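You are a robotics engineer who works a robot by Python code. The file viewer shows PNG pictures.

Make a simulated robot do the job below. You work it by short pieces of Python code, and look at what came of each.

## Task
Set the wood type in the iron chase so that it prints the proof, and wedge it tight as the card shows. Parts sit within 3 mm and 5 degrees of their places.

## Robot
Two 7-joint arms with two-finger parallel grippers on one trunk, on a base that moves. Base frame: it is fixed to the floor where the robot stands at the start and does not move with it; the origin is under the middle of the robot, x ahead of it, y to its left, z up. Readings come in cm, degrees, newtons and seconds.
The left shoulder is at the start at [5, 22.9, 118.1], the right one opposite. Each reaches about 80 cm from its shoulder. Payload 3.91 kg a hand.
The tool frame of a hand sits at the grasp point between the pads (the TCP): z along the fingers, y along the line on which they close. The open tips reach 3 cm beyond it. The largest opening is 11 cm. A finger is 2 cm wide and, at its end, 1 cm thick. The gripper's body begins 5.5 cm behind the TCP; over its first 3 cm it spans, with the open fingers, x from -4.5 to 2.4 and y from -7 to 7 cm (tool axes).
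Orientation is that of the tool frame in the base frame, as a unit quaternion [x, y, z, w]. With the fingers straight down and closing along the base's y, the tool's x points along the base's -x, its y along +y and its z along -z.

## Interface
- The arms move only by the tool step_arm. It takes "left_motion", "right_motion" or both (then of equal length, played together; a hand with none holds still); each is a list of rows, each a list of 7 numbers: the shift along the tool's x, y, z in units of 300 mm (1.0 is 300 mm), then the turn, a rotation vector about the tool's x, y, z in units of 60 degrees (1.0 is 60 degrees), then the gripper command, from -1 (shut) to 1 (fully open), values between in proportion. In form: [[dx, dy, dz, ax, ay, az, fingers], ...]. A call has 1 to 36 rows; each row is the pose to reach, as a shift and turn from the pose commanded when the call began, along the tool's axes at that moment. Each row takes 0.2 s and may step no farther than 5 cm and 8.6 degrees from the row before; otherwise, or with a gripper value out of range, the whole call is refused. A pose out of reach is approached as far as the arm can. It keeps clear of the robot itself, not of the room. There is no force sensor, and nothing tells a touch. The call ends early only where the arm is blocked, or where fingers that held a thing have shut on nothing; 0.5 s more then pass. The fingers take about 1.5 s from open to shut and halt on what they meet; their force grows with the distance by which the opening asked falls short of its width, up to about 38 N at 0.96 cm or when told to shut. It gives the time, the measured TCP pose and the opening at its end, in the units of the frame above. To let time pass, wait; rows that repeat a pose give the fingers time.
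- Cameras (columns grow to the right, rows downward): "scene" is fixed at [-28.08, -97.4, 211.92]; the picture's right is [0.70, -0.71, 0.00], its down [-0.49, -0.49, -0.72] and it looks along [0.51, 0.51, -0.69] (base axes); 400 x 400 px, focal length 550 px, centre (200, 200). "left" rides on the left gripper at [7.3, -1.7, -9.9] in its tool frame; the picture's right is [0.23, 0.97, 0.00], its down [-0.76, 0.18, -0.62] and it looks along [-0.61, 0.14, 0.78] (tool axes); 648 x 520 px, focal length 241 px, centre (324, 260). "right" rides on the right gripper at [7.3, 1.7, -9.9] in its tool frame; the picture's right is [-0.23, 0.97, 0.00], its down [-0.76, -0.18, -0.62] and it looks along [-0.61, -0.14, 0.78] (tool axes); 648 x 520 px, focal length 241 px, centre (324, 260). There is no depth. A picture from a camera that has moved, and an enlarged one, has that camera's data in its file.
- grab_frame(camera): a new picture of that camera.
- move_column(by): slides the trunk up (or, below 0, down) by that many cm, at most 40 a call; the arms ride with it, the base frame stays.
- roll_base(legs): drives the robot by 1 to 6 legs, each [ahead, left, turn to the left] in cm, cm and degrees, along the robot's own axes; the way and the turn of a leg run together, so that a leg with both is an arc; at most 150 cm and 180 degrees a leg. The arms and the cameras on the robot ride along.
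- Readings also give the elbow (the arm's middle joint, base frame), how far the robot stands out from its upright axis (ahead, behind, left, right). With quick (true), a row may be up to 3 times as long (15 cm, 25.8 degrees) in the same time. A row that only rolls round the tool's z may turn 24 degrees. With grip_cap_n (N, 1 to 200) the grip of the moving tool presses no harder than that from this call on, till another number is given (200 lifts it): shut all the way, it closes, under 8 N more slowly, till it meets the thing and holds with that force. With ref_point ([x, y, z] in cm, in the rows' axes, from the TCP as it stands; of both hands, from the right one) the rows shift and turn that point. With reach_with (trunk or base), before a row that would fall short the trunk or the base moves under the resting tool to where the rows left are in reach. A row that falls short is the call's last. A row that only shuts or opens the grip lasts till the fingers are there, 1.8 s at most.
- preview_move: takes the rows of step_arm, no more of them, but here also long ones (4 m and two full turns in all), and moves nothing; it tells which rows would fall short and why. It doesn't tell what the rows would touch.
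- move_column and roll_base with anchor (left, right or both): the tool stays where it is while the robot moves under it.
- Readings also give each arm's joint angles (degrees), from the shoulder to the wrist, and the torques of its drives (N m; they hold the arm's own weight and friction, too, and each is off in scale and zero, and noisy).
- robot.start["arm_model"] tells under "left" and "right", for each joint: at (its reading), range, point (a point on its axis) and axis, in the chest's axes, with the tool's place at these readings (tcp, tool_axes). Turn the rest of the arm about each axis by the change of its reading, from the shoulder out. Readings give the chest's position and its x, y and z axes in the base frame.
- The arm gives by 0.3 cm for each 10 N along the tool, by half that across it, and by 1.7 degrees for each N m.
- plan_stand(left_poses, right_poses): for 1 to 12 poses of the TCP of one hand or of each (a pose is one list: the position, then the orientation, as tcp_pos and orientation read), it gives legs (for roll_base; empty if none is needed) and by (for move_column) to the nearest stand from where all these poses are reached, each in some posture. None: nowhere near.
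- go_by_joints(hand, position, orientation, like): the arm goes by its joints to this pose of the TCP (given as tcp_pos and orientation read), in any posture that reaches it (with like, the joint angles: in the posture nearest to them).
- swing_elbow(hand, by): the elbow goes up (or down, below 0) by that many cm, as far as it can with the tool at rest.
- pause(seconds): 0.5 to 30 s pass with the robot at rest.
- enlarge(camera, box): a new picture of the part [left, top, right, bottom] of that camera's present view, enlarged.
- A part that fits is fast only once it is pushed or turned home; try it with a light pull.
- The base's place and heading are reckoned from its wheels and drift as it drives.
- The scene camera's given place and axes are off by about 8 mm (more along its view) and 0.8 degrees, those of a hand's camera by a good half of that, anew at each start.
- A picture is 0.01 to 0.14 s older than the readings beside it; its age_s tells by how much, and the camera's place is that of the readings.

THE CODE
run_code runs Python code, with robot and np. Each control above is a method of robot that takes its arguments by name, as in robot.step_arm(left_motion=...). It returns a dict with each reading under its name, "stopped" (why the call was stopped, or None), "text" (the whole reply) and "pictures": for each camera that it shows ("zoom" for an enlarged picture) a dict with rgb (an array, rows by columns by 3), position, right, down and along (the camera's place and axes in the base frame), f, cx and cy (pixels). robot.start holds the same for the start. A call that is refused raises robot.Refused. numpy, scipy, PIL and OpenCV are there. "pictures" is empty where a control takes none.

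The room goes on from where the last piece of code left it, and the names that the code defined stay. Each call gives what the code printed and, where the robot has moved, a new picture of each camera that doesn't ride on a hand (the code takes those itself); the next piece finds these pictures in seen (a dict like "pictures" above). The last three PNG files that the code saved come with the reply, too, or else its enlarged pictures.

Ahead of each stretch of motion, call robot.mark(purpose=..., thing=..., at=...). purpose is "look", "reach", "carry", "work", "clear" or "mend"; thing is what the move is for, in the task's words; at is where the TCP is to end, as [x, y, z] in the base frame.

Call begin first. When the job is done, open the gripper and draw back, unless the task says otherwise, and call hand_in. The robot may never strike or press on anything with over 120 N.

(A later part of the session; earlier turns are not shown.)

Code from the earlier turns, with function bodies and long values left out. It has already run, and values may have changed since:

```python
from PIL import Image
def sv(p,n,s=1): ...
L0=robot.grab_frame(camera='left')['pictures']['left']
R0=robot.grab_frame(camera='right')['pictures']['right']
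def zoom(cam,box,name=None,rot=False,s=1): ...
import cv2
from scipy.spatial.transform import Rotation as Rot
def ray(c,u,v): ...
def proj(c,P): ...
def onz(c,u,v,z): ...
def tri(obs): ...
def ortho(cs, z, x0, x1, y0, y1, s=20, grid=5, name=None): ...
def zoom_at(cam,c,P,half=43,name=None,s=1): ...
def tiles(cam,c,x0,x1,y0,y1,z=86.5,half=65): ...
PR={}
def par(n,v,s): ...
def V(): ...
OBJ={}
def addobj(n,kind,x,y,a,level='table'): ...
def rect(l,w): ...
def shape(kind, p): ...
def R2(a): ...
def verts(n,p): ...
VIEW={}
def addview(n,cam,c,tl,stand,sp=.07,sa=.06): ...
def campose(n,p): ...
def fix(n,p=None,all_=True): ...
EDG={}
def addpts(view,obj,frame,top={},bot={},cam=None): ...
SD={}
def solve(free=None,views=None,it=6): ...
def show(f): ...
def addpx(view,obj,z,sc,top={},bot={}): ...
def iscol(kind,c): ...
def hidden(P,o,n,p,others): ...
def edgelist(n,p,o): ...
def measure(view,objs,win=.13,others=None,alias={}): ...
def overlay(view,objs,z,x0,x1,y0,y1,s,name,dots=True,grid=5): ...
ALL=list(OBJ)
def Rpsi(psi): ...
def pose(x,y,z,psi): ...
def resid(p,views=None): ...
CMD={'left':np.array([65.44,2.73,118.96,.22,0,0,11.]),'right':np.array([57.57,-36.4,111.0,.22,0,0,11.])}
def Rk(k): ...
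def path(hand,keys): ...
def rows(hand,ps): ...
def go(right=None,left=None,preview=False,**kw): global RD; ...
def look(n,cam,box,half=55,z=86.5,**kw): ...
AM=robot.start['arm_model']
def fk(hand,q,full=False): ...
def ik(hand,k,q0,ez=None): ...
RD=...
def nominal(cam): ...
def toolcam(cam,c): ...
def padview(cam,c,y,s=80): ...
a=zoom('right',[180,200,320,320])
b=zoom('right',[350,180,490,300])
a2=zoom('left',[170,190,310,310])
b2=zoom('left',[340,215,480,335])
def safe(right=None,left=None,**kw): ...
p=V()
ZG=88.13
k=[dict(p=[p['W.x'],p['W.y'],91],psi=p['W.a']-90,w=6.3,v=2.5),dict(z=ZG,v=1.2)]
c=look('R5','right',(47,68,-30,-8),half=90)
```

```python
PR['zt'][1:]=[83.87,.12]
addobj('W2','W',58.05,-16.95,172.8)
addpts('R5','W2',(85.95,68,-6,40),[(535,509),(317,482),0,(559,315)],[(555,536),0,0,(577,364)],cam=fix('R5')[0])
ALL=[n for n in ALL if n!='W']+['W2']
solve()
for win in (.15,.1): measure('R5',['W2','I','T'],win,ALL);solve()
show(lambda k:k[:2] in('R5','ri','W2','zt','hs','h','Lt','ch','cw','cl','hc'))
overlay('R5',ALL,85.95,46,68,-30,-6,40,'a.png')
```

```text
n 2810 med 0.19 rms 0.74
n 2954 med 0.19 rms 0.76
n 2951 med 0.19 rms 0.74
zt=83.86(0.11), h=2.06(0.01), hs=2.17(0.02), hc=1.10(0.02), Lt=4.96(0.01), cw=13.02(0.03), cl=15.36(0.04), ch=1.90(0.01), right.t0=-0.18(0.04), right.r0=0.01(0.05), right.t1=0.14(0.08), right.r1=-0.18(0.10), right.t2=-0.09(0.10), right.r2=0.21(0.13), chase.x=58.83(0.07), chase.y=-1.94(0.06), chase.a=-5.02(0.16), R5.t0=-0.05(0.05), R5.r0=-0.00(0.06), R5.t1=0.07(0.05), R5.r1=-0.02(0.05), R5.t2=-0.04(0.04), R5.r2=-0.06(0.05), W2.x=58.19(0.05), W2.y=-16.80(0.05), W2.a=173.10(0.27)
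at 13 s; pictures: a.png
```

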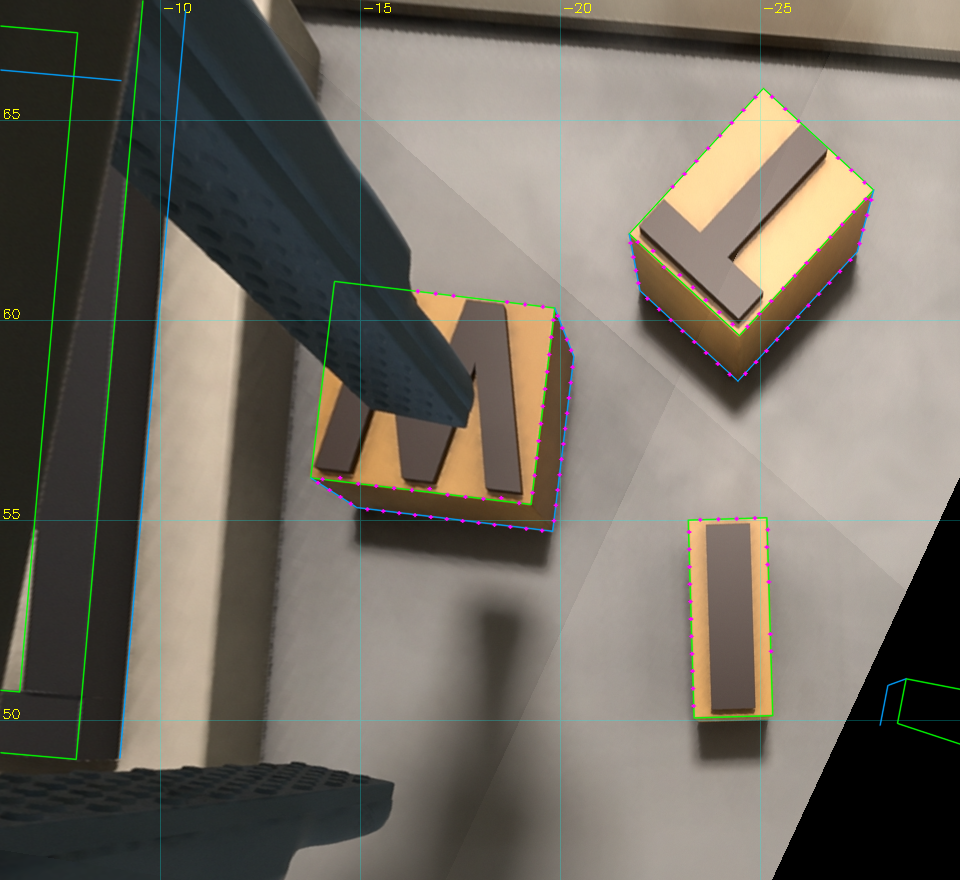

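```python
AM['right']['range'][6]=[-250,250]
for nm,k in dict(W=[58.2,-16.8,88.1,83.1],Wup=[58.2,-16.8,92,83.1]).items():
    for ez in (104,110,116,120,124,129):
        q,e=ik('right',np.array(k+[0,0]),np.array([80,35,-90,110,-85,70,-170.]),ez);print(nm,ez,q.round(0),round(e,2),fk('right',q,True)[2][3].round(0))
for ty in (-15,15):
    for k in ([58.2,-16.8,88.1,83.1],[63.7,-6,90.3,-275]):
        q,e=ik('right',np.array(k+[ty,0]),np.array([80,35,-90,110,-85,70,-k[3]-100]),117);print(ty,k,q.round(0),round(e,2))
AM['right']['range'][6]=[-172,172]
p=V()
go([dict(p=[p['W2.x'],p['W2.y'],91],psi=p['W2.a']-90,w=6.3,v=2.5),dict(z=ZG,v=1.2)],preview=True)
```

```text
W 104 [  58.   33.  -74.  112. -116.   97. -190.] 0.0 [ 48. -45. 104.]
W 110 [  72.   35.  -91.  112. -107.   86. -185.] 0.0 [ 50. -46. 110.]
W 116 [  87.   33. -107.  112. -100.   73. -182.] 0.0 [ 52. -45. 116.]
W 120 [  96.   30. -118.  112.  -95.   65. -181.] 0.0 [ 53. -43. 120.]
W 124 [ 104.   25. -128.  112.  -89.   56. -180.] 0.0 [ 53. -41. 124.]
W 129 [ 114.   16. -140.  112.  -80.   43. -182.] 0.0 [ 53. -37. 129.]
Wup 104 [  58.   32.  -67.  114. -113.  105. -189.] 0.0 [ 48. -44. 104.]
Wup 110 [  72.   35.  -83.  114. -105.   93. -185.] 0.0 [ 50. -46. 110.]
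Wup 116 [  86.   35.  -99.  114.  -98.   81. -183.] 0.0 [ 51. -46. 116.]
Wup 120 [  95.   33. -110.  114.  -93.   73. -182.] 0.0 [ 52. -45. 120.]
Wup 124 [ 104.   29. -120.  114.  -87.   64. -182.] 0.0 [ 52. -43. 124.]
Wup 129 [ 114.   22. -132.  114.  -79.   53. -183.] 0.0 [ 52. -40. 129.]
-15 [58.2, -16.8, 88.1, 83.1] [  89.   41. -112.  116.  -99.   55. -187.] 0.0
-15 [63.7, -6, 90.3, -275] [  89.   20. -106.   96.  -90.   59.  170.] 0.0
15 [58.2, -16.8, 88.1, 83.1] [  89.   22. -111.  105.  -96.   85. -179.] 0.0
15 [63.7, -6, 90.3, -275] [  89.    2. -106.   79.  -90.   89.  173.] 0.0
6 right hand would fall short: row 2, 3, 4, 5, 6 (row 2: joint 7 at its end (1 is at the shoulder); short by 1.5 cm and 1.0 degrees; another posture of the arm reaches the last pose; with reach_with the robot looks for a place from which the rows are in reach)
at 13 s; pictures: scene
```

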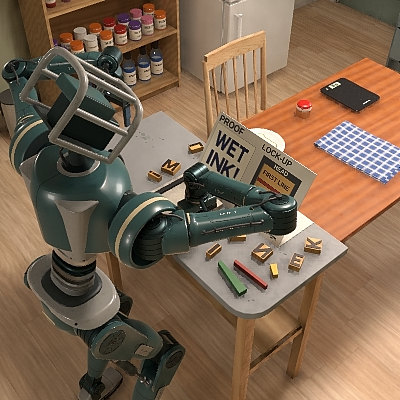

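```python
p=V()
robot.mark(purpose='reach',thing='wood type W',at=[p['W2.x'],p['W2.y'],ZG])
safe([dict(p=[p['W2.x'],p['W2.y'],90.6],psi=p['W2.a']-180,w=6.7)])
c=look('R6','right',(52,66,-28,-10),half=90);sv(c,'r.png',1.5)
overlay('R6',ALL,85.95,48,68,-30,-6,40,'a.png')
```

```text
right t 15.9 cmd [ 58.19 -16.8   90.6   -6.9    0.     0.     6.7 ] err [0.03 0.17 0.02] [-0.22  0.13  0.02] w 6.69 
  q [86.2, 34.0, -101.9, 113.3, -98.5, 78.6, -92.4] tq [12.33, -0.38, 5.27, -0.1, -0.08, 0.0, 0.11] chest z 118.05
at 16 s; pictures: scene, r.png, a.png
```

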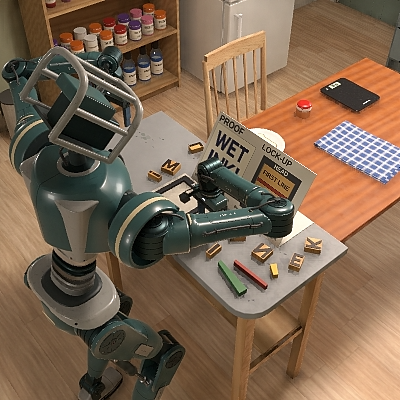

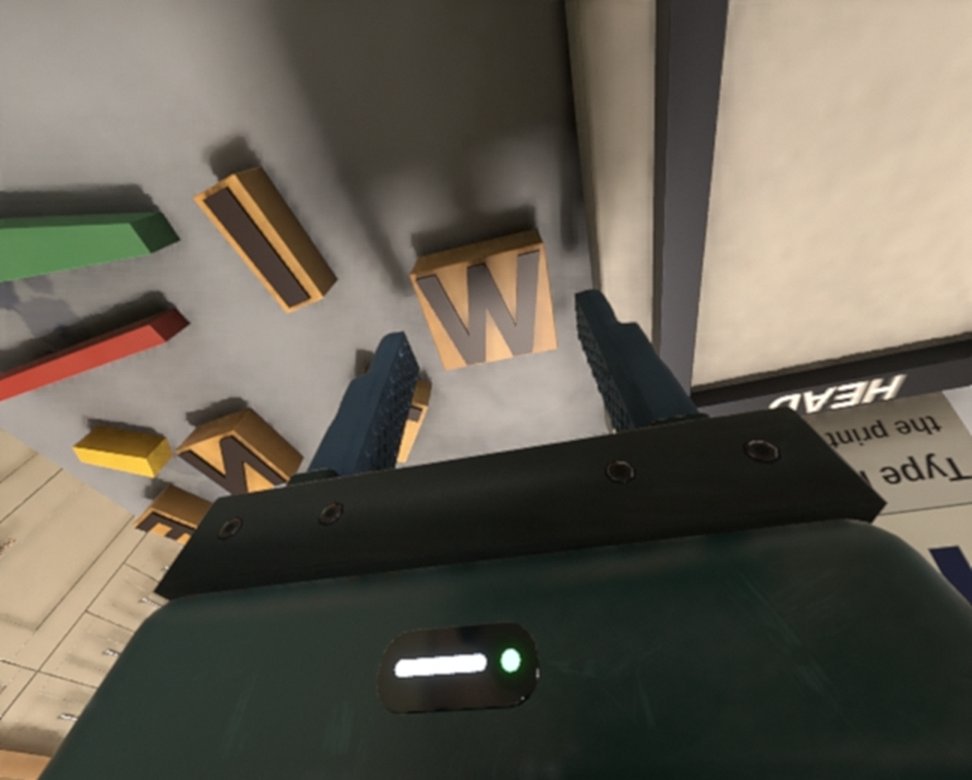

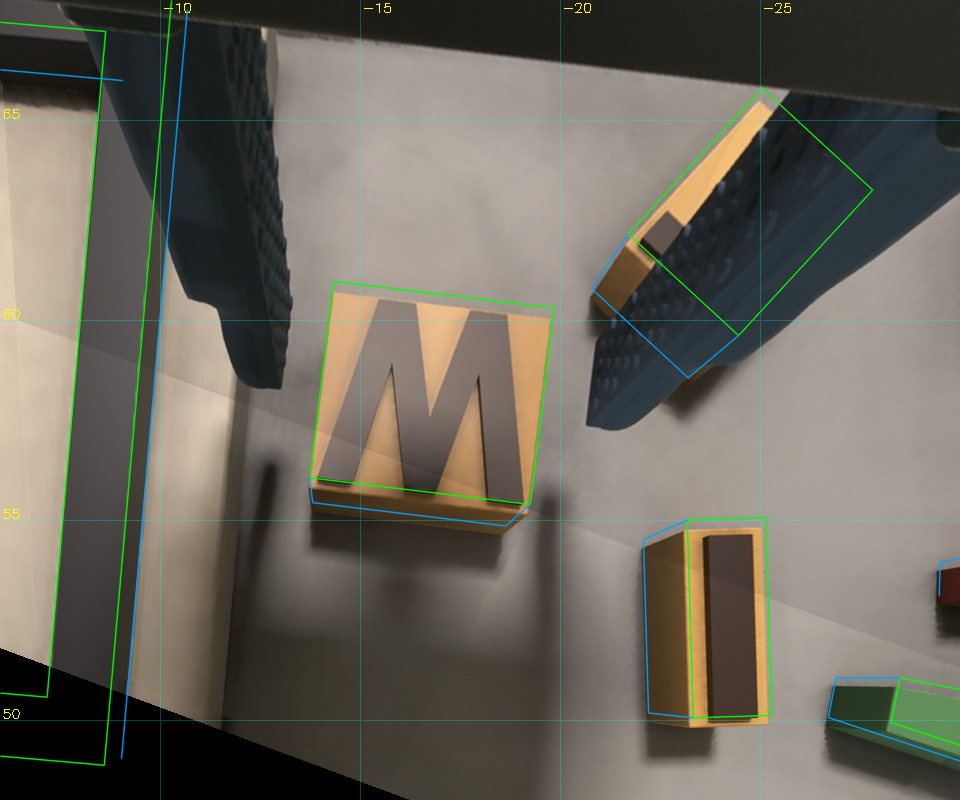

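```python
def cmp(cam,c):
    o,R=nominal(cam);k=CMD[cam];oc=k[:3]+Rk(k).apply(o);ot=np.array(RD[cam+'_tcp_pos'])+Rot.from_quat(RD[cam+'_orientation']).apply(o)
    return oc,ot
oc,ot=cmp('right',c);print('cam-cmd',c['position']-oc,'tcp-cmd',ot-oc)
for k in PR:
    if k[0] in 'LR' and k[1].isdigit() and '.t' in k: PR[k][2]=.1
for win in (.35,.1): measure('R6',['W2','I'],win,ALL);solve()
print('fit-cmd',campose('R6',V())[0]-(CMD['right'][:3]+Rk(CMD['right']).apply(toolcam('right',c)['position'])))
show(lambda k:k[:2] in('R6','ri','W2','zt','hs','h','Lt','ch','cw','cl','hc'))
def look(n,cam,box,half=55,z=86.5,**kw):
    c=robot.grab_frame(camera=cam)['pictures'][cam];tl=tiles(cam,c,*box,z=z,half=half)
    if cam!='scene':
        oc,ot=cmp(cam,c);c=dict(c,position=(c['position']+ot+oc)/3);kw.setdefault('sp',.06)
    addview(n,cam,c,tl,0 if cam=='scene' else 1,**kw);VIEW[n]['cmd']={h:CMD[h].copy() for h in CMD};return c
p=V()
safe([dict(p=[p['W2.x'],p['W2.y'],ZG],v=1.0)])
if abs(RD['right_tcp_pos'][2]-ZG)<.3:
    go([dict(w=0)],grip_cap_n=22)
c=look('R7','right',(50,63,-27,-12),half=90);sv(c,'r.png',1.5)
overlay('R7',ALL,85.95,48,68,-30,-6,40,'a.png')
```

```text
cam-cmd [-0.11  0.12 -0.16] tcp-cmd [0.05 0.21 0.03]
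n 3033 med 0.19 rms 1.1
n 3037 med 0.19 rms 0.73
fit-cmd [ 0.05  0.08 -0.11]
zt=83.86(0.11), h=2.05(0.01), hs=2.16(0.02), hc=1.10(0.02), Lt=4.96(0.01), cw=13.01(0.03), cl=15.35(0.04), ch=1.90(0.01), right.t0=-0.16(0.05), right.r0=0.01(0.05), right.t1=0.16(0.09), right.r1=-0.13(0.11), right.t2=-0.06(0.10), right.r2=0.14(0.14), chase.x=58.77(0.08), chase.y=-1.92(0.07), chase.a=-4.94(0.17), W2.x=58.17(0.06), W2.y=-16.78(0.06), W2.a=173.29(0.23), R6.t0=0.02(0.06), R6.r0=-0.02(0.06), R6.t1=0.16(0.05), R6.r1=0.03(0.06), R6.t2=0.06(0.05), R6.r2=-0.03(0.05)
right t 16.8 cmd [ 58.17 -16.78  88.13  -6.9    0.     0.     6.7 ] err [ 0.09 -0.03  0.08] [-0.22  0.13  0.25] w 6.69 
  q [83.6, 33.3, -103.5, 111.8, -101.5, 76.5, -92.6] tq [12.02, -0.11, 5.22, 0.02, -0.1, -0.13, 0.09] chest z 118.05
right t 18.0 cmd [ 58.17 -16.78  88.13  -6.9    0.     0.     0.  ] err [ 0.09 -0.03  0.09] [-0.11  0.01  0.25] w 5.5 
  q [83.6, 33.3, -103.5, 111.9, -101.6, 76.5, -92.6] tq [12.07, 0.21, 5.46, 0.04, -0.05, -0.06, 0.09] chest z 118.05
at 18 s; pictures: scene, r.png, a.png
```

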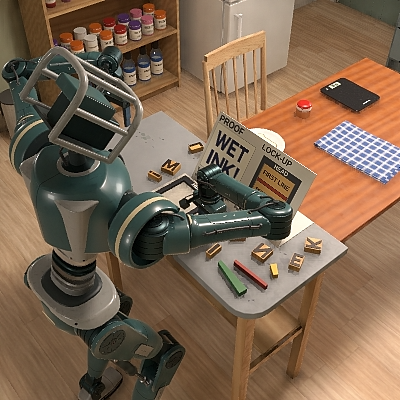

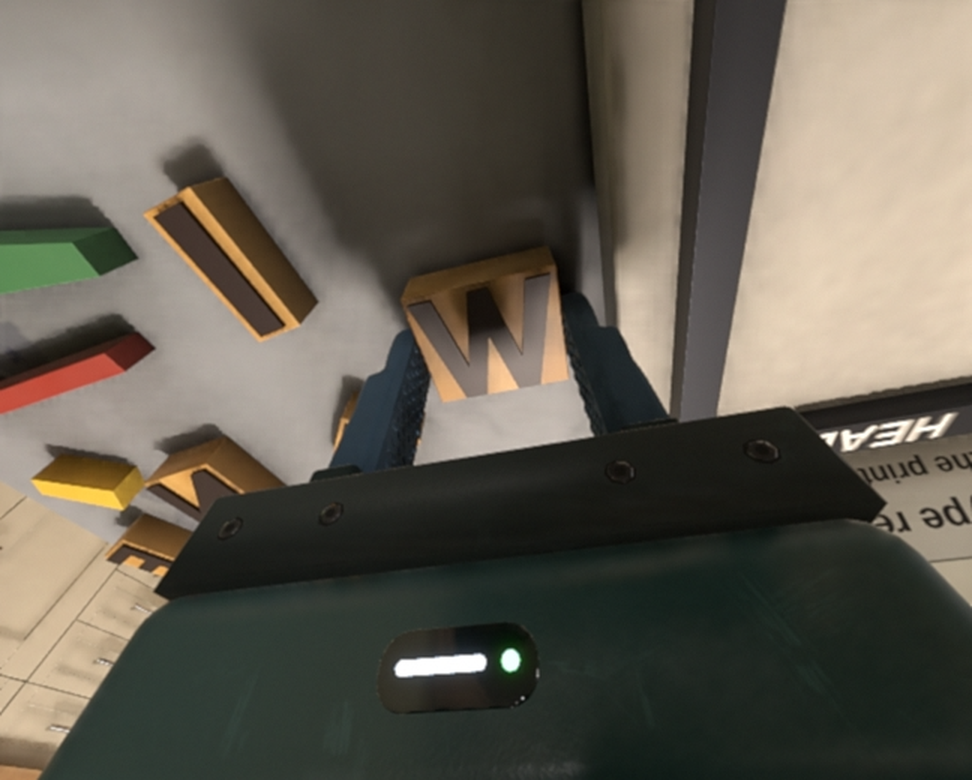

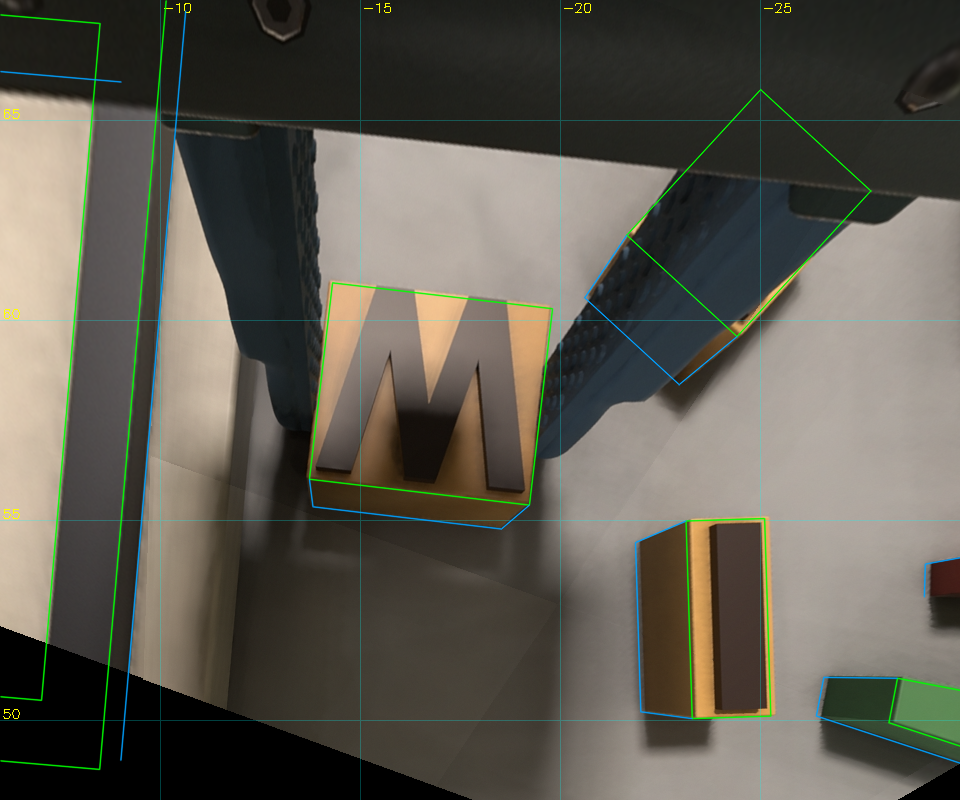

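```python
def C2W(u,v,p=None):
    p=p or V();return R2(p['chase.a'])@[u,v]+[p['chase.x'],p['chase.y']]
def W2C(xy,p=None):
    p=p or V();return (np.asarray(xy)[...,:2]-[p['chase.x'],p['chase.y']])@R2(p['chase.a'])
def dC(du,dv,dz=0): return list(R2(V()['chase.a'])@[du,dv])+[dz]
p=V();ZP=ZG+p['hs']
u1=p['cl']/2-p['Lt']/2;vW=-p['cw']/2+p['wW']/2
robot.mark(purpose='carry',thing='wood type W',at=list(C2W(u1-.1,vW+.1))+[ZP])
h=C2W(u1-.45,vW+.45)
safe([dict(z=92.6,v=2.3),dict(p=[*h,92.2],psi=p['chase.a']-180,arc=1.5),dict(z=ZP+1.4)])
c=look('R8','right',(54,70,-12,6),half=90,z=87);sv(c,'r.png',1.5)
def held(n,kind,hand,da,zg,off=(0,0)):
    k=CMD[hand];a=k[3]+da;xy=k[:2]+R2(a)@np.array(off,float)
    OBJ[n]=(kind,'free');par(n+'.x',xy[0],1);par(n+'.y',xy[1],1);par(n+'.a',a,5);par(n+'.z',V()['zt']+k[2]-zg,.15)
held('Wh','W','right',180,ZG)
overlay('R8',['chase','Wh'],87.1,50,71,-13,8,46,'a.png')
```

```text
right t 23.3 cmd [  63.22   -5.6    91.69 -184.94    0.      0.      0.  ] err [ 0.18 -0.19  0.01] [ 0.    0.11 -0.1 ] w 5.5 
  q [83.5, 12.7, -95.2, 89.9, -96.3, 83.4, 83.2] tq [13.76, 0.03, 5.9, -0.37, -0.01, -0.16, 0.04] chest z 118.01
at 23 s; pictures: scene, r.png, a.png
```

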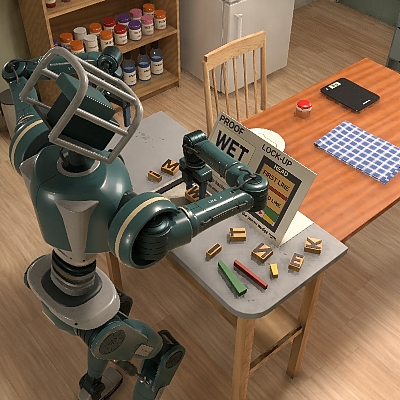

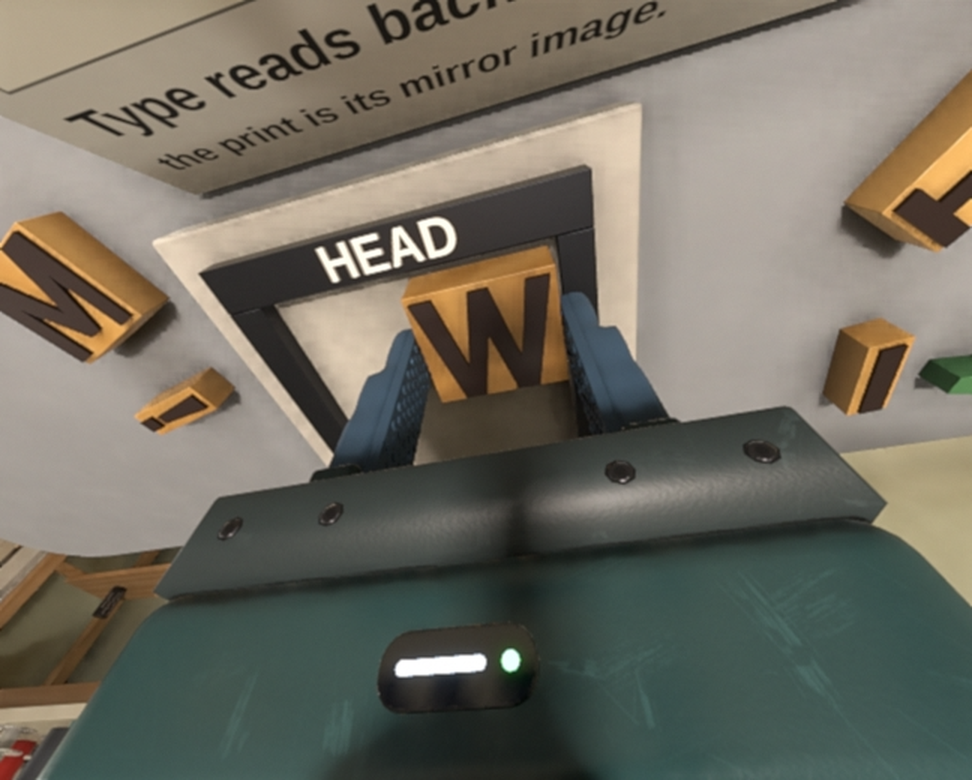

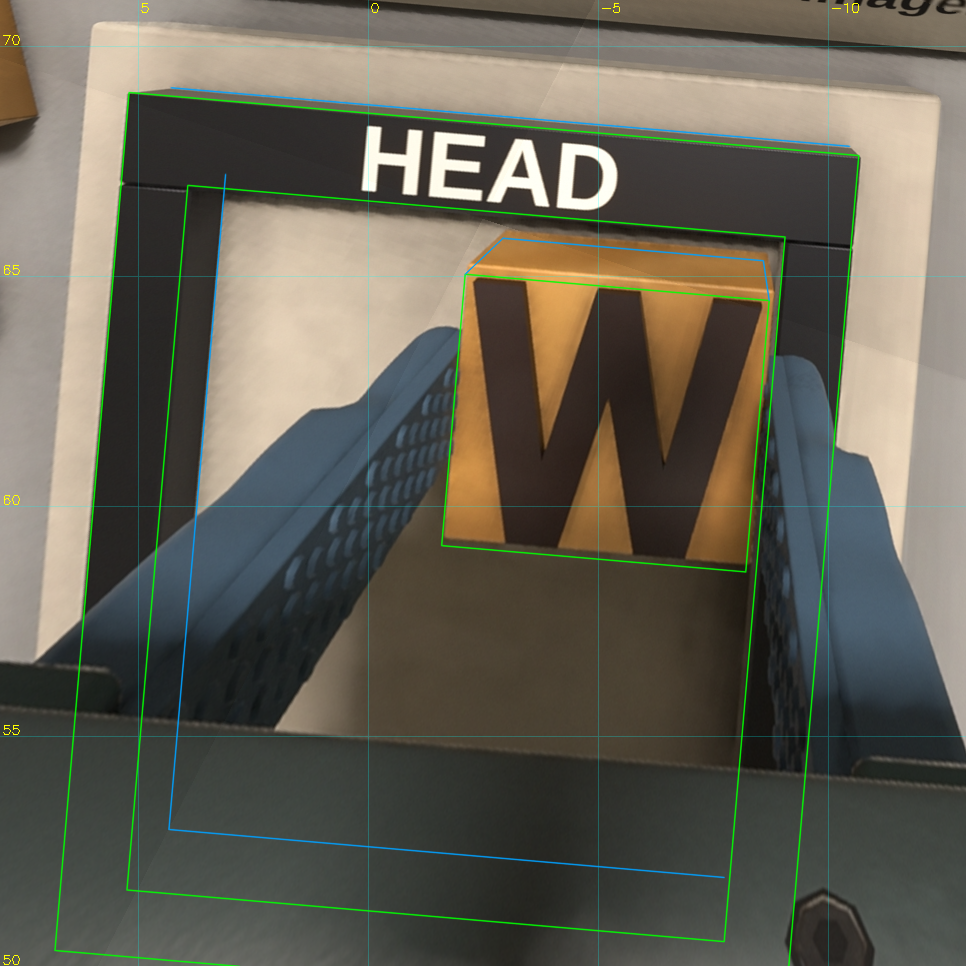

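```python
def refine(views,objs,free,wins=(.25,.12,.08),others=None):
    for win in wins:
        for v in views: measure(v,objs,win,others or objs)
        solve(lambda k:k.split('.')[0] in views or k.split('.')[0] in free,views)
    p=V()
    for n in free: rep(n)
def rep(n):
    p=V();X=verts(n,p);q=W2C(X[0])
    print(n,'uv',W2C([p[n+'.x'],p[n+'.y']]),'da %.2f'%(((p[n+'.a']-p['chase.a'])+180)%360-180),'z %.2f'%(X[1,0,2]-p['zt']-p['hs']),'| from head',p['cl']/2-q[:,0],'from right',q[:,1]+p['cw']/2,'sd',np.array([SD.get(n+'.'+k,0) for k in 'xya']))
c=look('L8','left',(50,70,-12,7),half=50,z=87)
refine(['R8','L8'],['chase','Wh'],['Wh'])
overlay('R8',['chase','Wh'],87.1,56,71,-13,8,46,'a.png');overlay('L8',['chase','Wh'],87.1,48,71,-13,8,44,'b.png')
```

```text
n 235 med 0.31 rms 2.54
n 228 med 0.21 rms 0.85
n 219 med 0.23 rms 0.56
Wh uv [ 4.97 -3.31] da -0.13 z 1.38 | from head [0.22 0.23 5.19 5.17] from right [5.96 0.41 0.42 5.97] sd [0.01 0.01 0.16]
at 23 s; pictures: a.png, b.png
```

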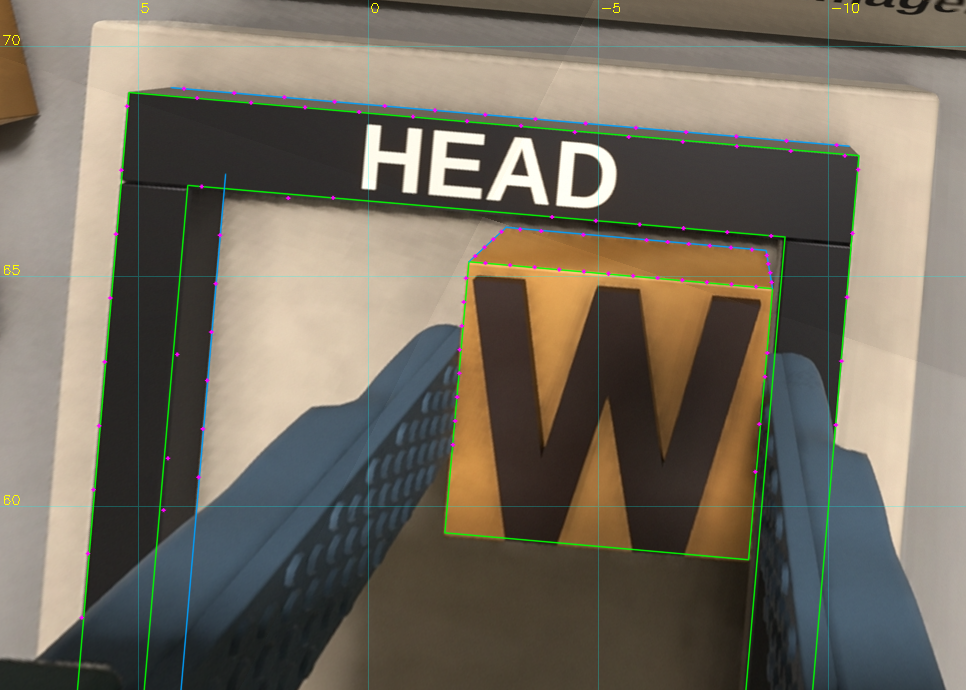

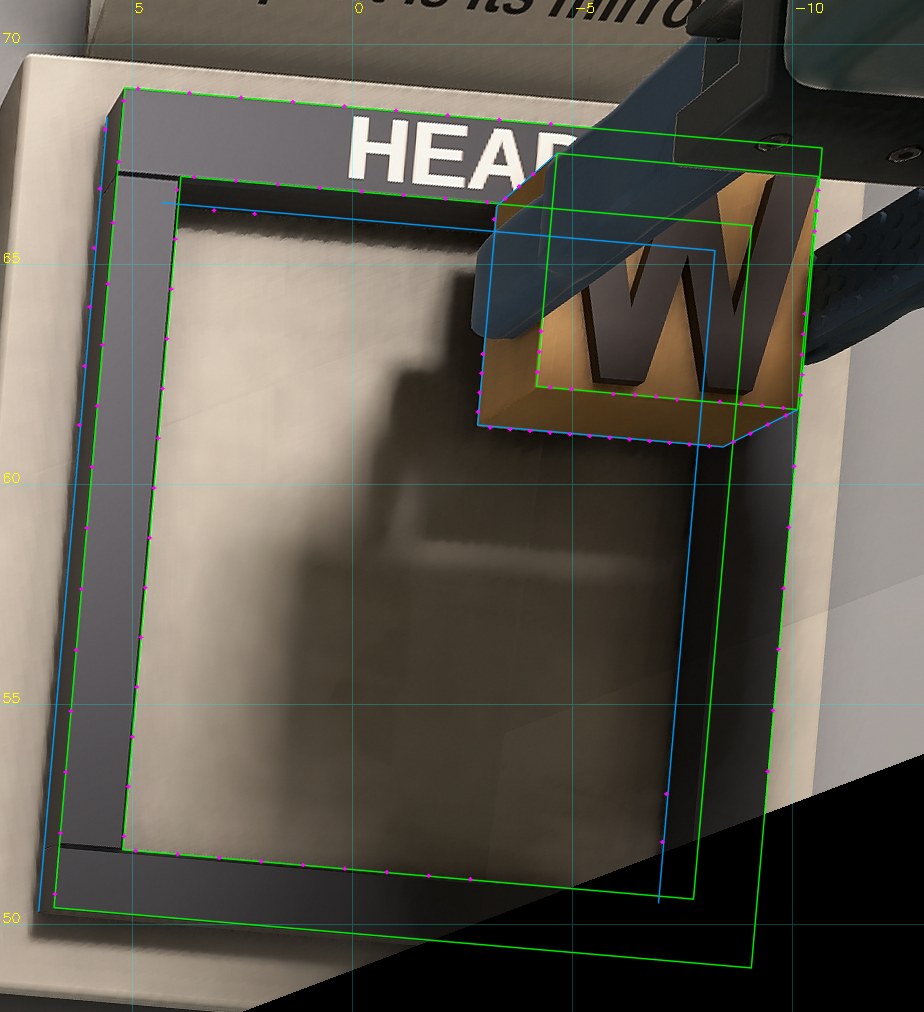

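```python
safe([dict(d=dC(0,-.08,-.8),v=.8),dict(d=dC(.15,-.25,-.45)),dict(d=dC(0,0,-.13))])
def chk(tag,kind,da,zg,others=[],off=(0,0),hand='right',box=(50,70,-12,7),pics=True,useleft=True,prev=None):
    n='h'+tag;vs=[]
    look('R'+tag,'right',box,half=90,z=87);vs.append('R'+tag)
    if useleft: look('L'+tag,'left',(50,70,-12,7),half=50,z=87);vs.append('L'+tag)
    held(n,kind,hand,da,zg,off)
    if prev:
        p=V();d=CMD[hand]-VIEW[prev[1]]['cmd'][hand]
        for k,dd in zip('xyza',d): PR[n+'.'+k][0]=PR[n+'.'+k][1]=p[prev[0]+'.'+k]+dd
    objs=['chase',n]+others
    refine(vs,objs,[n]+others,wins=(.15,.08) if prev else (.25,.12,.08))
    if pics:
        overlay(vs[0],objs,87.6,49,71,-13,8,44,'a.png',grid=0)
        if useleft: overlay(vs[1],objs,87.6,49,71,-13,8,44,'b.png',grid=0)
    return n
chk('9','W',180,ZG,prev=('Wh','R8'))
```

```text
right t 24.3 cmd [  63.34   -5.94   90.31 -184.94    0.      0.      0.  ] err [ 0.2  -0.12  0.06] [0.12 0.22 0.12] w 5.5 
  q [82.2, 12.8, -96.0, 89.5, -97.5, 82.1, 82.6] tq [13.5, 0.07, 5.17, -0.21, -0.09, -0.08, 0.13] chest z 118.02
n 196 med 0.26 rms 1.65
n 196 med 0.21 rms 0.6
h9 uv [ 5.06 -3.55] da 0.22 z -0.02 | from head [0.15 0.13 5.09 5.11] from right [5.74 0.19 0.17 5.72] sd [0.01 0.01 0.16]
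at 24 s; pictures: scene, a.png, b.png
```

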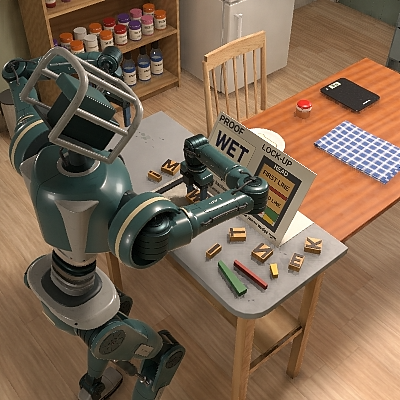

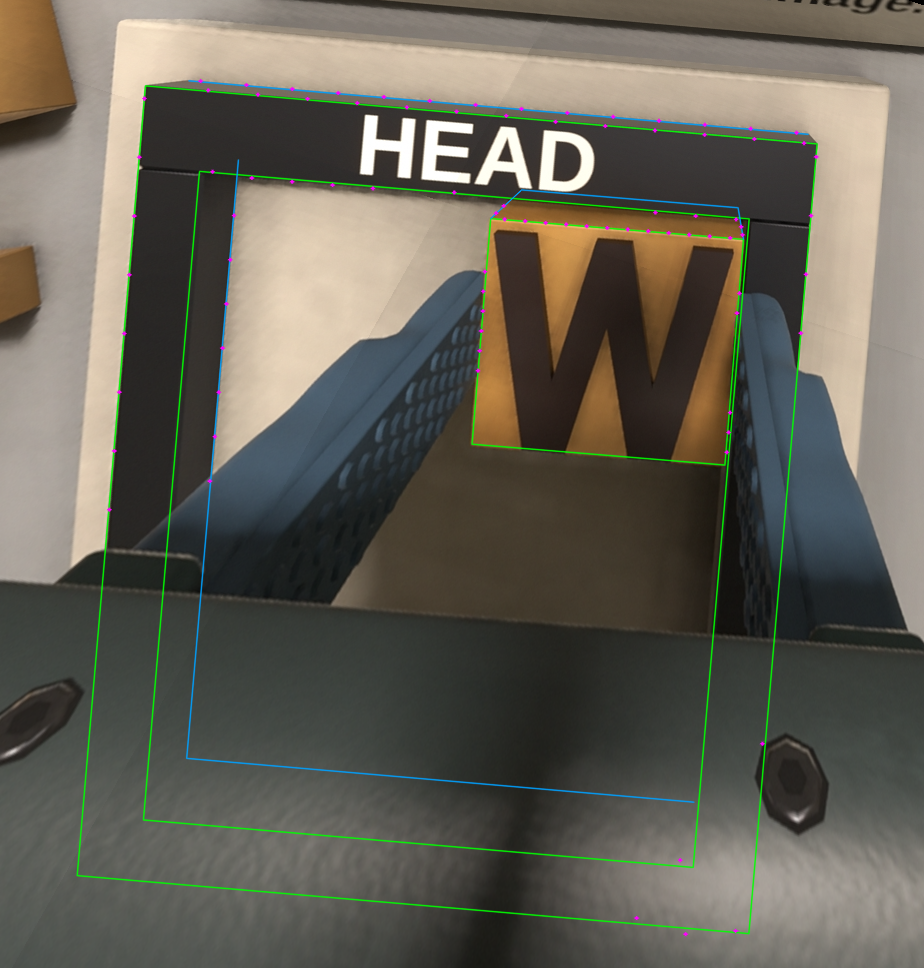

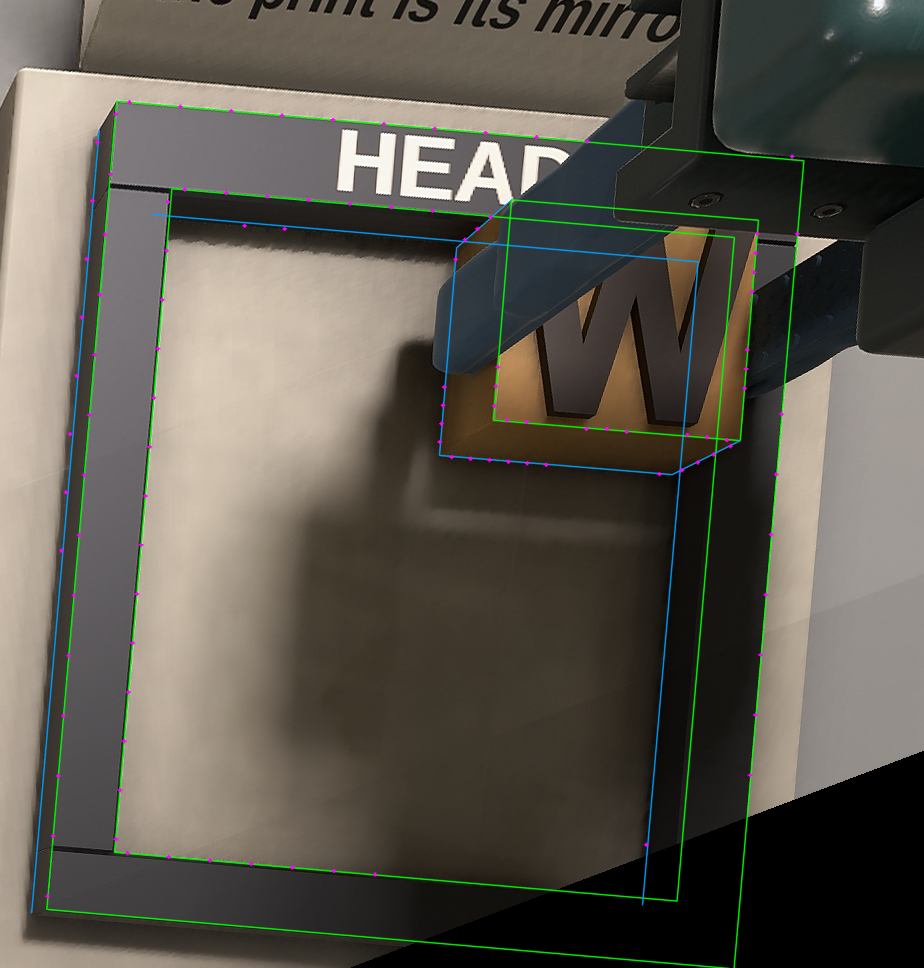

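```python
go([dict(d=dC(.08,-.13,0))])
robot.mark(purpose='clear',thing='wood type W',at=list(CMD['right'][:2])+[93.5])
p=V()
go([dict(w=6.3),dict(z=93.5,v=1.7)])
robot.mark(purpose='reach',thing='wood type E',at=[p['E.x'],p['E.y'],ZG])
safe([dict(p=[61,-22,95],psi=-215,v=4.5),dict(p=[p['E.x']-1,p['E.y']+1,93],psi=p['E.a']-450,v=4.5),dict(p=[p['E.x'],p['E.y'],90.4])])
def pre(tag,n,near=[],hand='right',r=7):
    p=V();v=hand[0].upper()+tag;x,y=p[n+'.x'],p[n+'.y']
    c=look(v,hand,(x-r,x+r,y-r,y+r),half=90,z=86)
    m=n+'_'+tag;addobj(m,OBJ[n][0],x,y,p[n+'.a'])
    for win in (.3,.12,.08):
        measure(v,[m]+near,win);solve(lambda k:k.split('.')[0] in (v,m),[v])
    p=V();print('moved by',np.array([p[m+'.'+k]-p[n+'.'+k] for k in 'xya']),'n',len(EDG[(v,m)][0]))
    e=campose(v,p)[0]-(CMD[hand][:3]+Rk(CMD[hand]).apply(toolcam(hand,c)['position']));print('cam fit-cmd',e)
    overlay(v,[m]+near,85.9,x-9,x+9,y-10,y+10,40,'a.png');return m
m=pre('10','E',['K','yellow'])
def placed(n,kind,u,v,da=0): addobj(n,kind,*C2W(u,v),V()['chase.a']+da,'stone')
placed('Wp','W',5.1,-3.63)
look('L10','left',(50,70,-12,7),half=45,z=87);refine(['L10'],['chase','Wp'],['Wp']);overlay('L10',['chase','Wp'],87.6,56,71,-13,8,44,'b.png',grid=0)
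```

```text
right t 24.9 cmd [  63.41   -6.08   90.31 -184.94    0.      0.      0.  ] err [-0.05  0.03 -0.04] [0.12 0.22 0.12] w 5.5 
  q [82.2, 13.0, -96.0, 89.5, -97.5, 82.1, 82.4] tq [13.92, 0.59, 5.71, -1.25, -0.33, 0.04, 0.02] chest z 118.01
right t 26.2 cmd [  63.41   -6.08   93.5  -184.94    0.      0.      6.3 ] err [0.01 0.05 0.02] [0.24 0.33 0.12] w 6.31 
  q [85.0, 13.4, -93.8, 90.9, -94.8, 85.0, 82.9] tq [13.97, -0.56, 5.77, -0.82, -0.03, -0.03, 0.03] chest z 118.01
right t 28.7 cmd [  66.86  -44.74   90.4  -249.93    0.      0.      6.3 ] err [ 0.11 -0.12 -0.25] [0.23 0.12 0.04] w 6.31 
  q [80.8, 64.1, -93.4, 91.1, -94.1, 78.4, 97.5] tq [10.97, 1.02, 5.48, -0.78, -0.14, -0.14, 0.12] chest z 117.71
n 87 med 0.26 rms 1.83
n 91 med 0.22 rms 1.19
n 94 med 0.18 rms 0.91
moved by [-0.02 -0.02  0.04] n 40
cam fit-cmd [ 0.24  0.08 -0.36]
n 174 med 0.2 rms 1.14
n 164 med 0.15 rms 0.62
n 160 med 0.16 rms 0.54
Wp uv [ 5.07 -3.63] da 0.09 z 0.00 | from head [0.13 0.12 5.07 5.08] from right [5.66 0.11 0.1  5.65] sd [0.01 0.01 0.21]
at 29 s; pictures: scene, a.png, b.png
```

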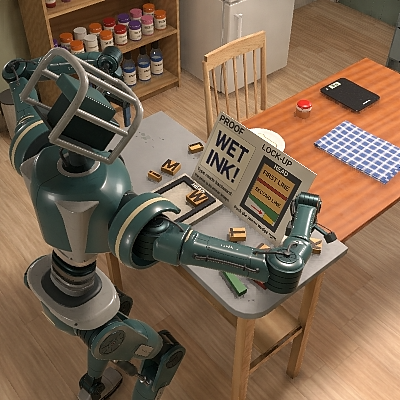

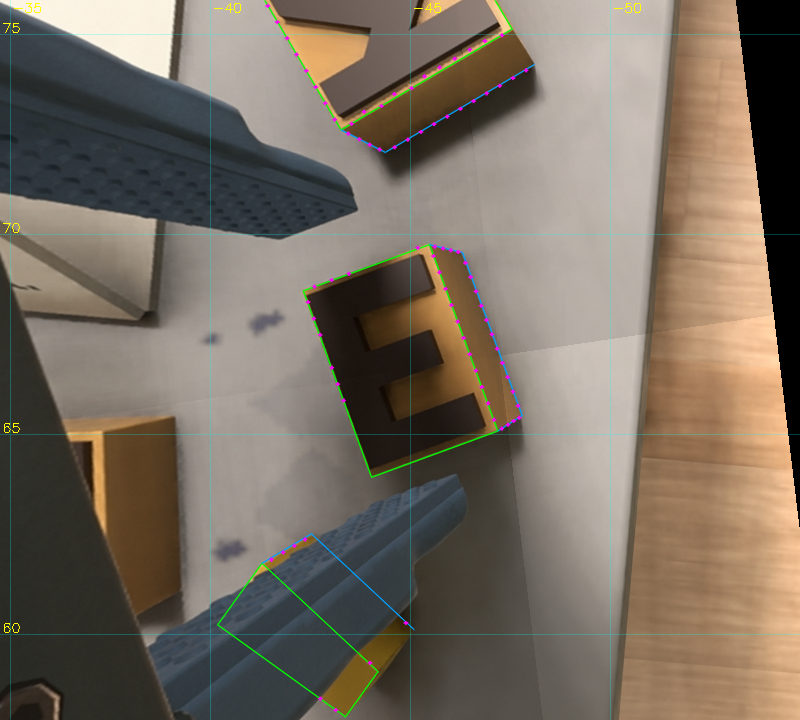

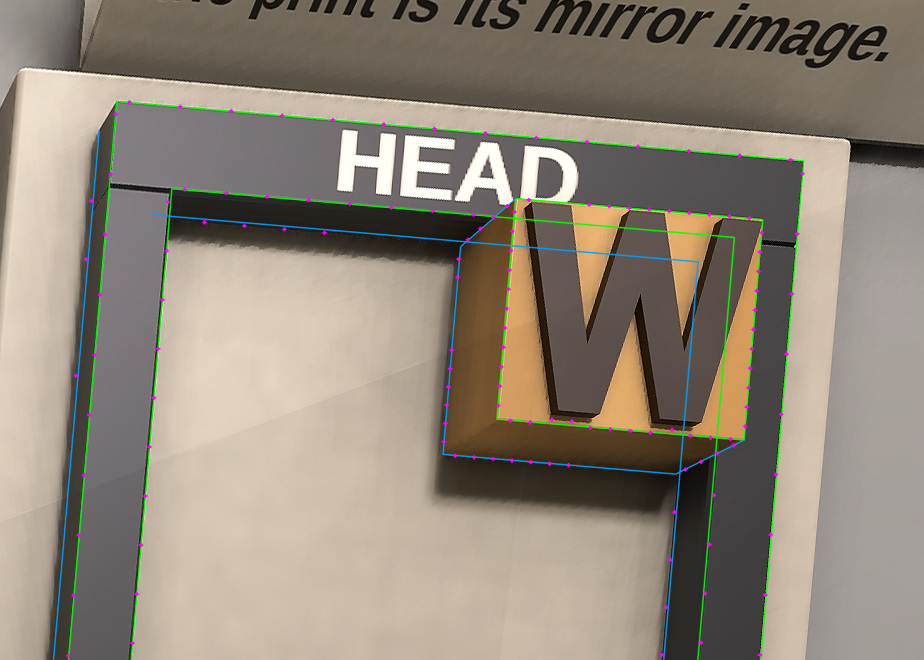

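```python
p=V()
safe([dict(p=[p[m+'.x']-.18,p[m+'.y']-.03,ZG+.25],v=1.0)])
m=pre('11','E',['K','yellow'])
```

```text
right t 29.7 cmd [  66.65  -44.8    88.38 -249.93    0.      0.      6.3 ] err [ 0.03  0.09 -0.07] [-0.07 -0.09  0.13] w 6.31 
  q [78.8, 63.7, -94.0, 90.5, -95.2, 76.0, 97.6] tq [11.06, 2.14, 5.65, -0.56, -0.09, -0.15, 0.05] chest z 117.71
n 84 med 0.35 rms 1.98
n 90 med 0.22 rms 1.19
n 92 med 0.21 rms 0.95
moved by [-0.03 -0.01  0.05] n 41
cam fit-cmd [ 0.23  0.17 -0.16]
at 30 s; pictures: scene, a.png
```

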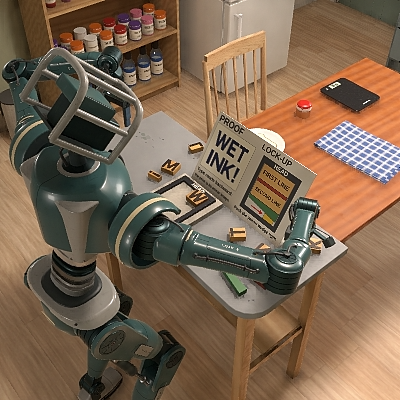

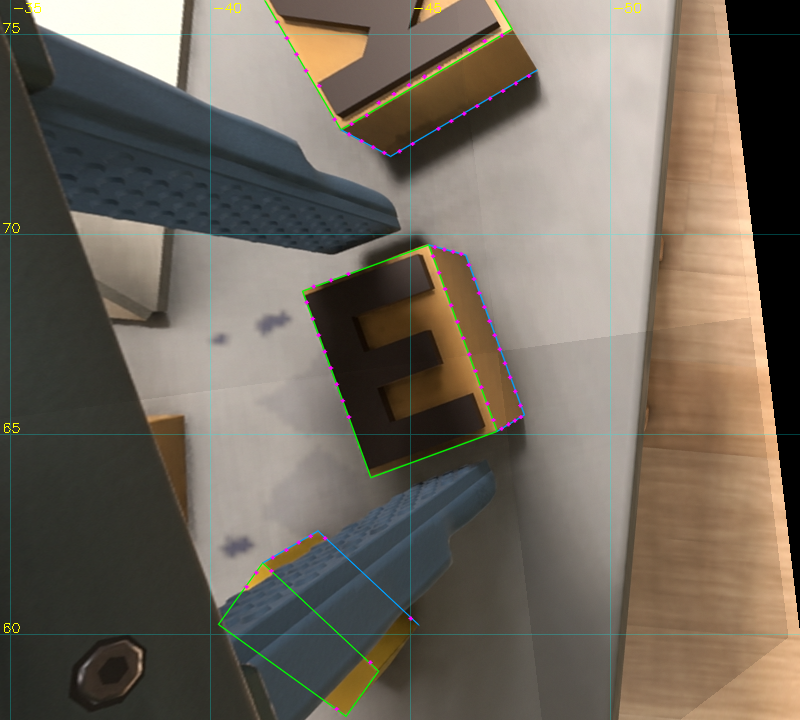

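```python
go([dict(w=0)]);zg=88.25
assert abs(RD['right_width']-4.95)<.3
p=V();vE=-p['cw']/2+p['wW']+.1+p['wE']/2+.06
robot.mark(purpose='carry',thing='wood type E',at=list(C2W(u1-.1,vE))+[ZP])
h=C2W(u1-.4,vE+.55)
safe([dict(z=92.3,v=2),dict(p=[61.5,-24,95],psi=-175),dict(p=[*h,94],psi=p['chase.a']-90),dict(z=zg+p['hs']+1.5,v=1.2)])
n=chk('12','E',90,zg,['Wp'])
```

```text
right t 30.9 cmd [  66.65  -44.8    88.38 -249.93    0.      0.      0.  ] err [ 0.03  0.08 -0.08] [-0.07 -0.09  0.04] w 4.89 
  q [78.8, 63.7, -94.0, 90.5, -95.2, 76.0, 97.6] tq [11.14, 1.35, 5.52, -0.75, -0.06, -0.04, 0.08] chest z 117.71
right t 36.2 cmd [ 63.67  -0.91  91.91 -94.94   0.     0.     0.  ] err [-0.1  -0.1  -0.17] [-0.08 -0.08 -0.17] w 4.89 
  q [83.4, 3.8, -95.3, 81.2, -95.8, 83.4, -6.7] tq [13.9, -0.67, 5.71, -0.78, -0.13, -0.17, 0.07] chest z 118.19
n 251 med 0.47 rms 2.89
n 241 med 0.19 rms 0.91
n 241 med 0.28 rms 0.61
h12 uv [4.82 1.53] da -0.07 z 1.27 | from head [0.37 0.38 5.33 5.33] from right [9.71 6.35 6.36 9.72] sd [0.01 0.01 0.21]
Wp uv [ 5.07 -3.62] da 0.31 z 0.00 | from head [0.14 0.11 5.07 5.1 ] from right [5.67 0.12 0.09 5.65] sd [0.01 0.01 0.26]
at 36 s; pictures: scene, a.png, b.png
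```

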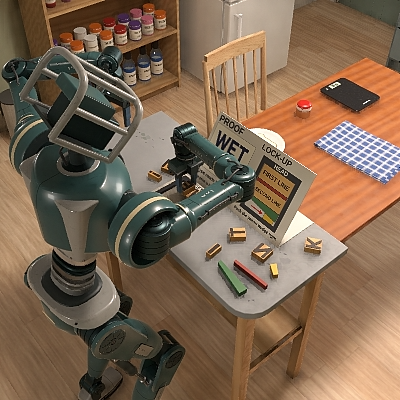

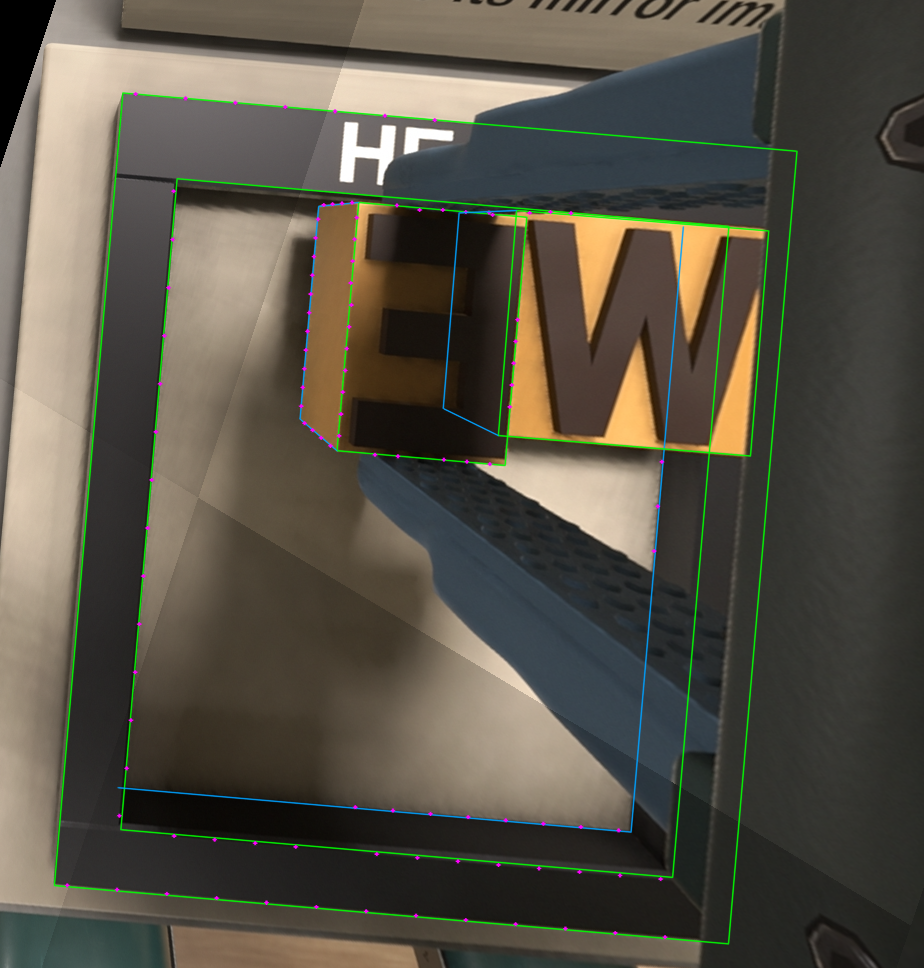

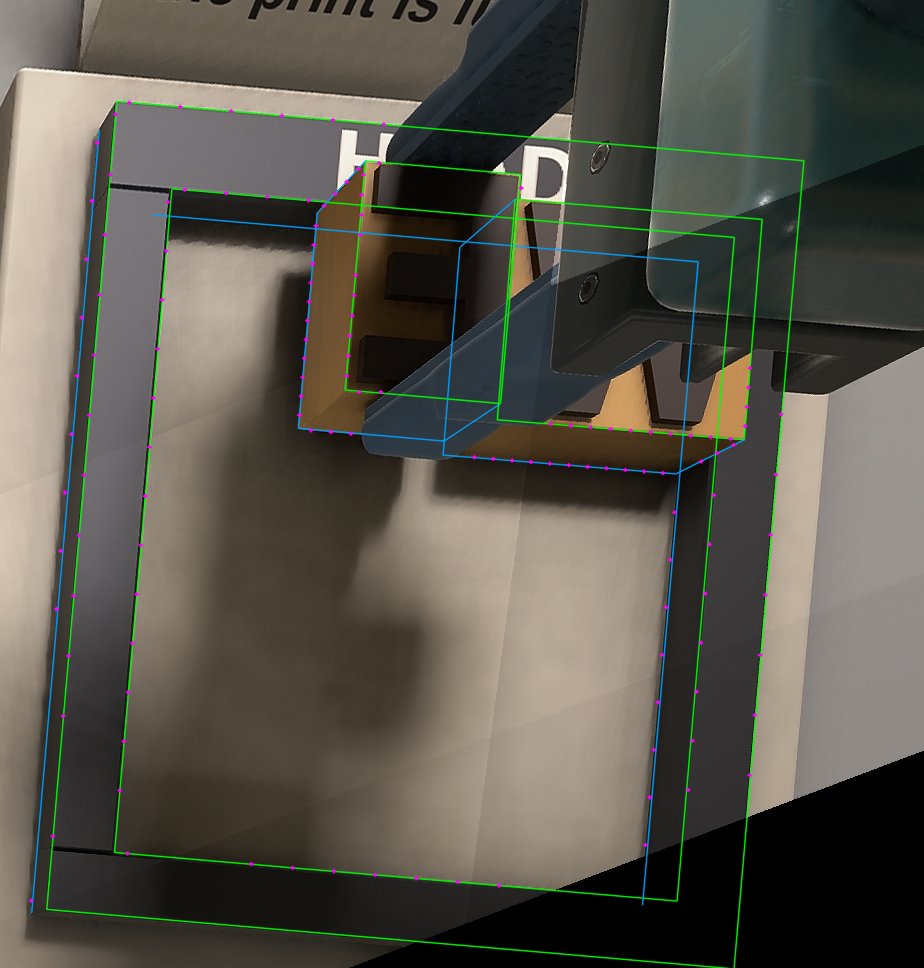

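```python
safe([dict(d=dC(.05,-.3,-.75),v=.9),dict(d=dC(.23,-.44,-.43)),dict(d=dC(0,0,-.14))])
n=chk('13','E',90,zg,['Wp'],prev=(n,'R12'))
```

```text
right t 37.2 cmd [ 63.89  -1.67  90.59 -94.94   0.     0.     0.  ] err [-0.04 -0.16 -0.08] [ 0.08 -0.08 -0.17] w 4.89 
  q [82.4, 4.9, -96.1, 81.5, -96.7, 82.2, -7.3] tq [13.76, -0.64, 5.22, -1.07, -0.07, 0.29, 0.09] chest z 118.19
n 221 med 0.25 rms 1.51
n 221 med 0.18 rms 0.72
h13 uv [5.08 0.84] da 0.17 z 0.02 | from head [0.12 0.11 5.06 5.07] from right [9.03 5.67 5.66 9.01] sd [0.01 0.01 0.23]
Wp uv [ 5.07 -3.66] da 0.04 z 0.00 | from head [0.13 0.12 5.08 5.08] from right [5.62 0.07 0.07 5.62] sd [0.01 0.02 0.39]
at 37 s; pictures: scene, a.png, b.png
```

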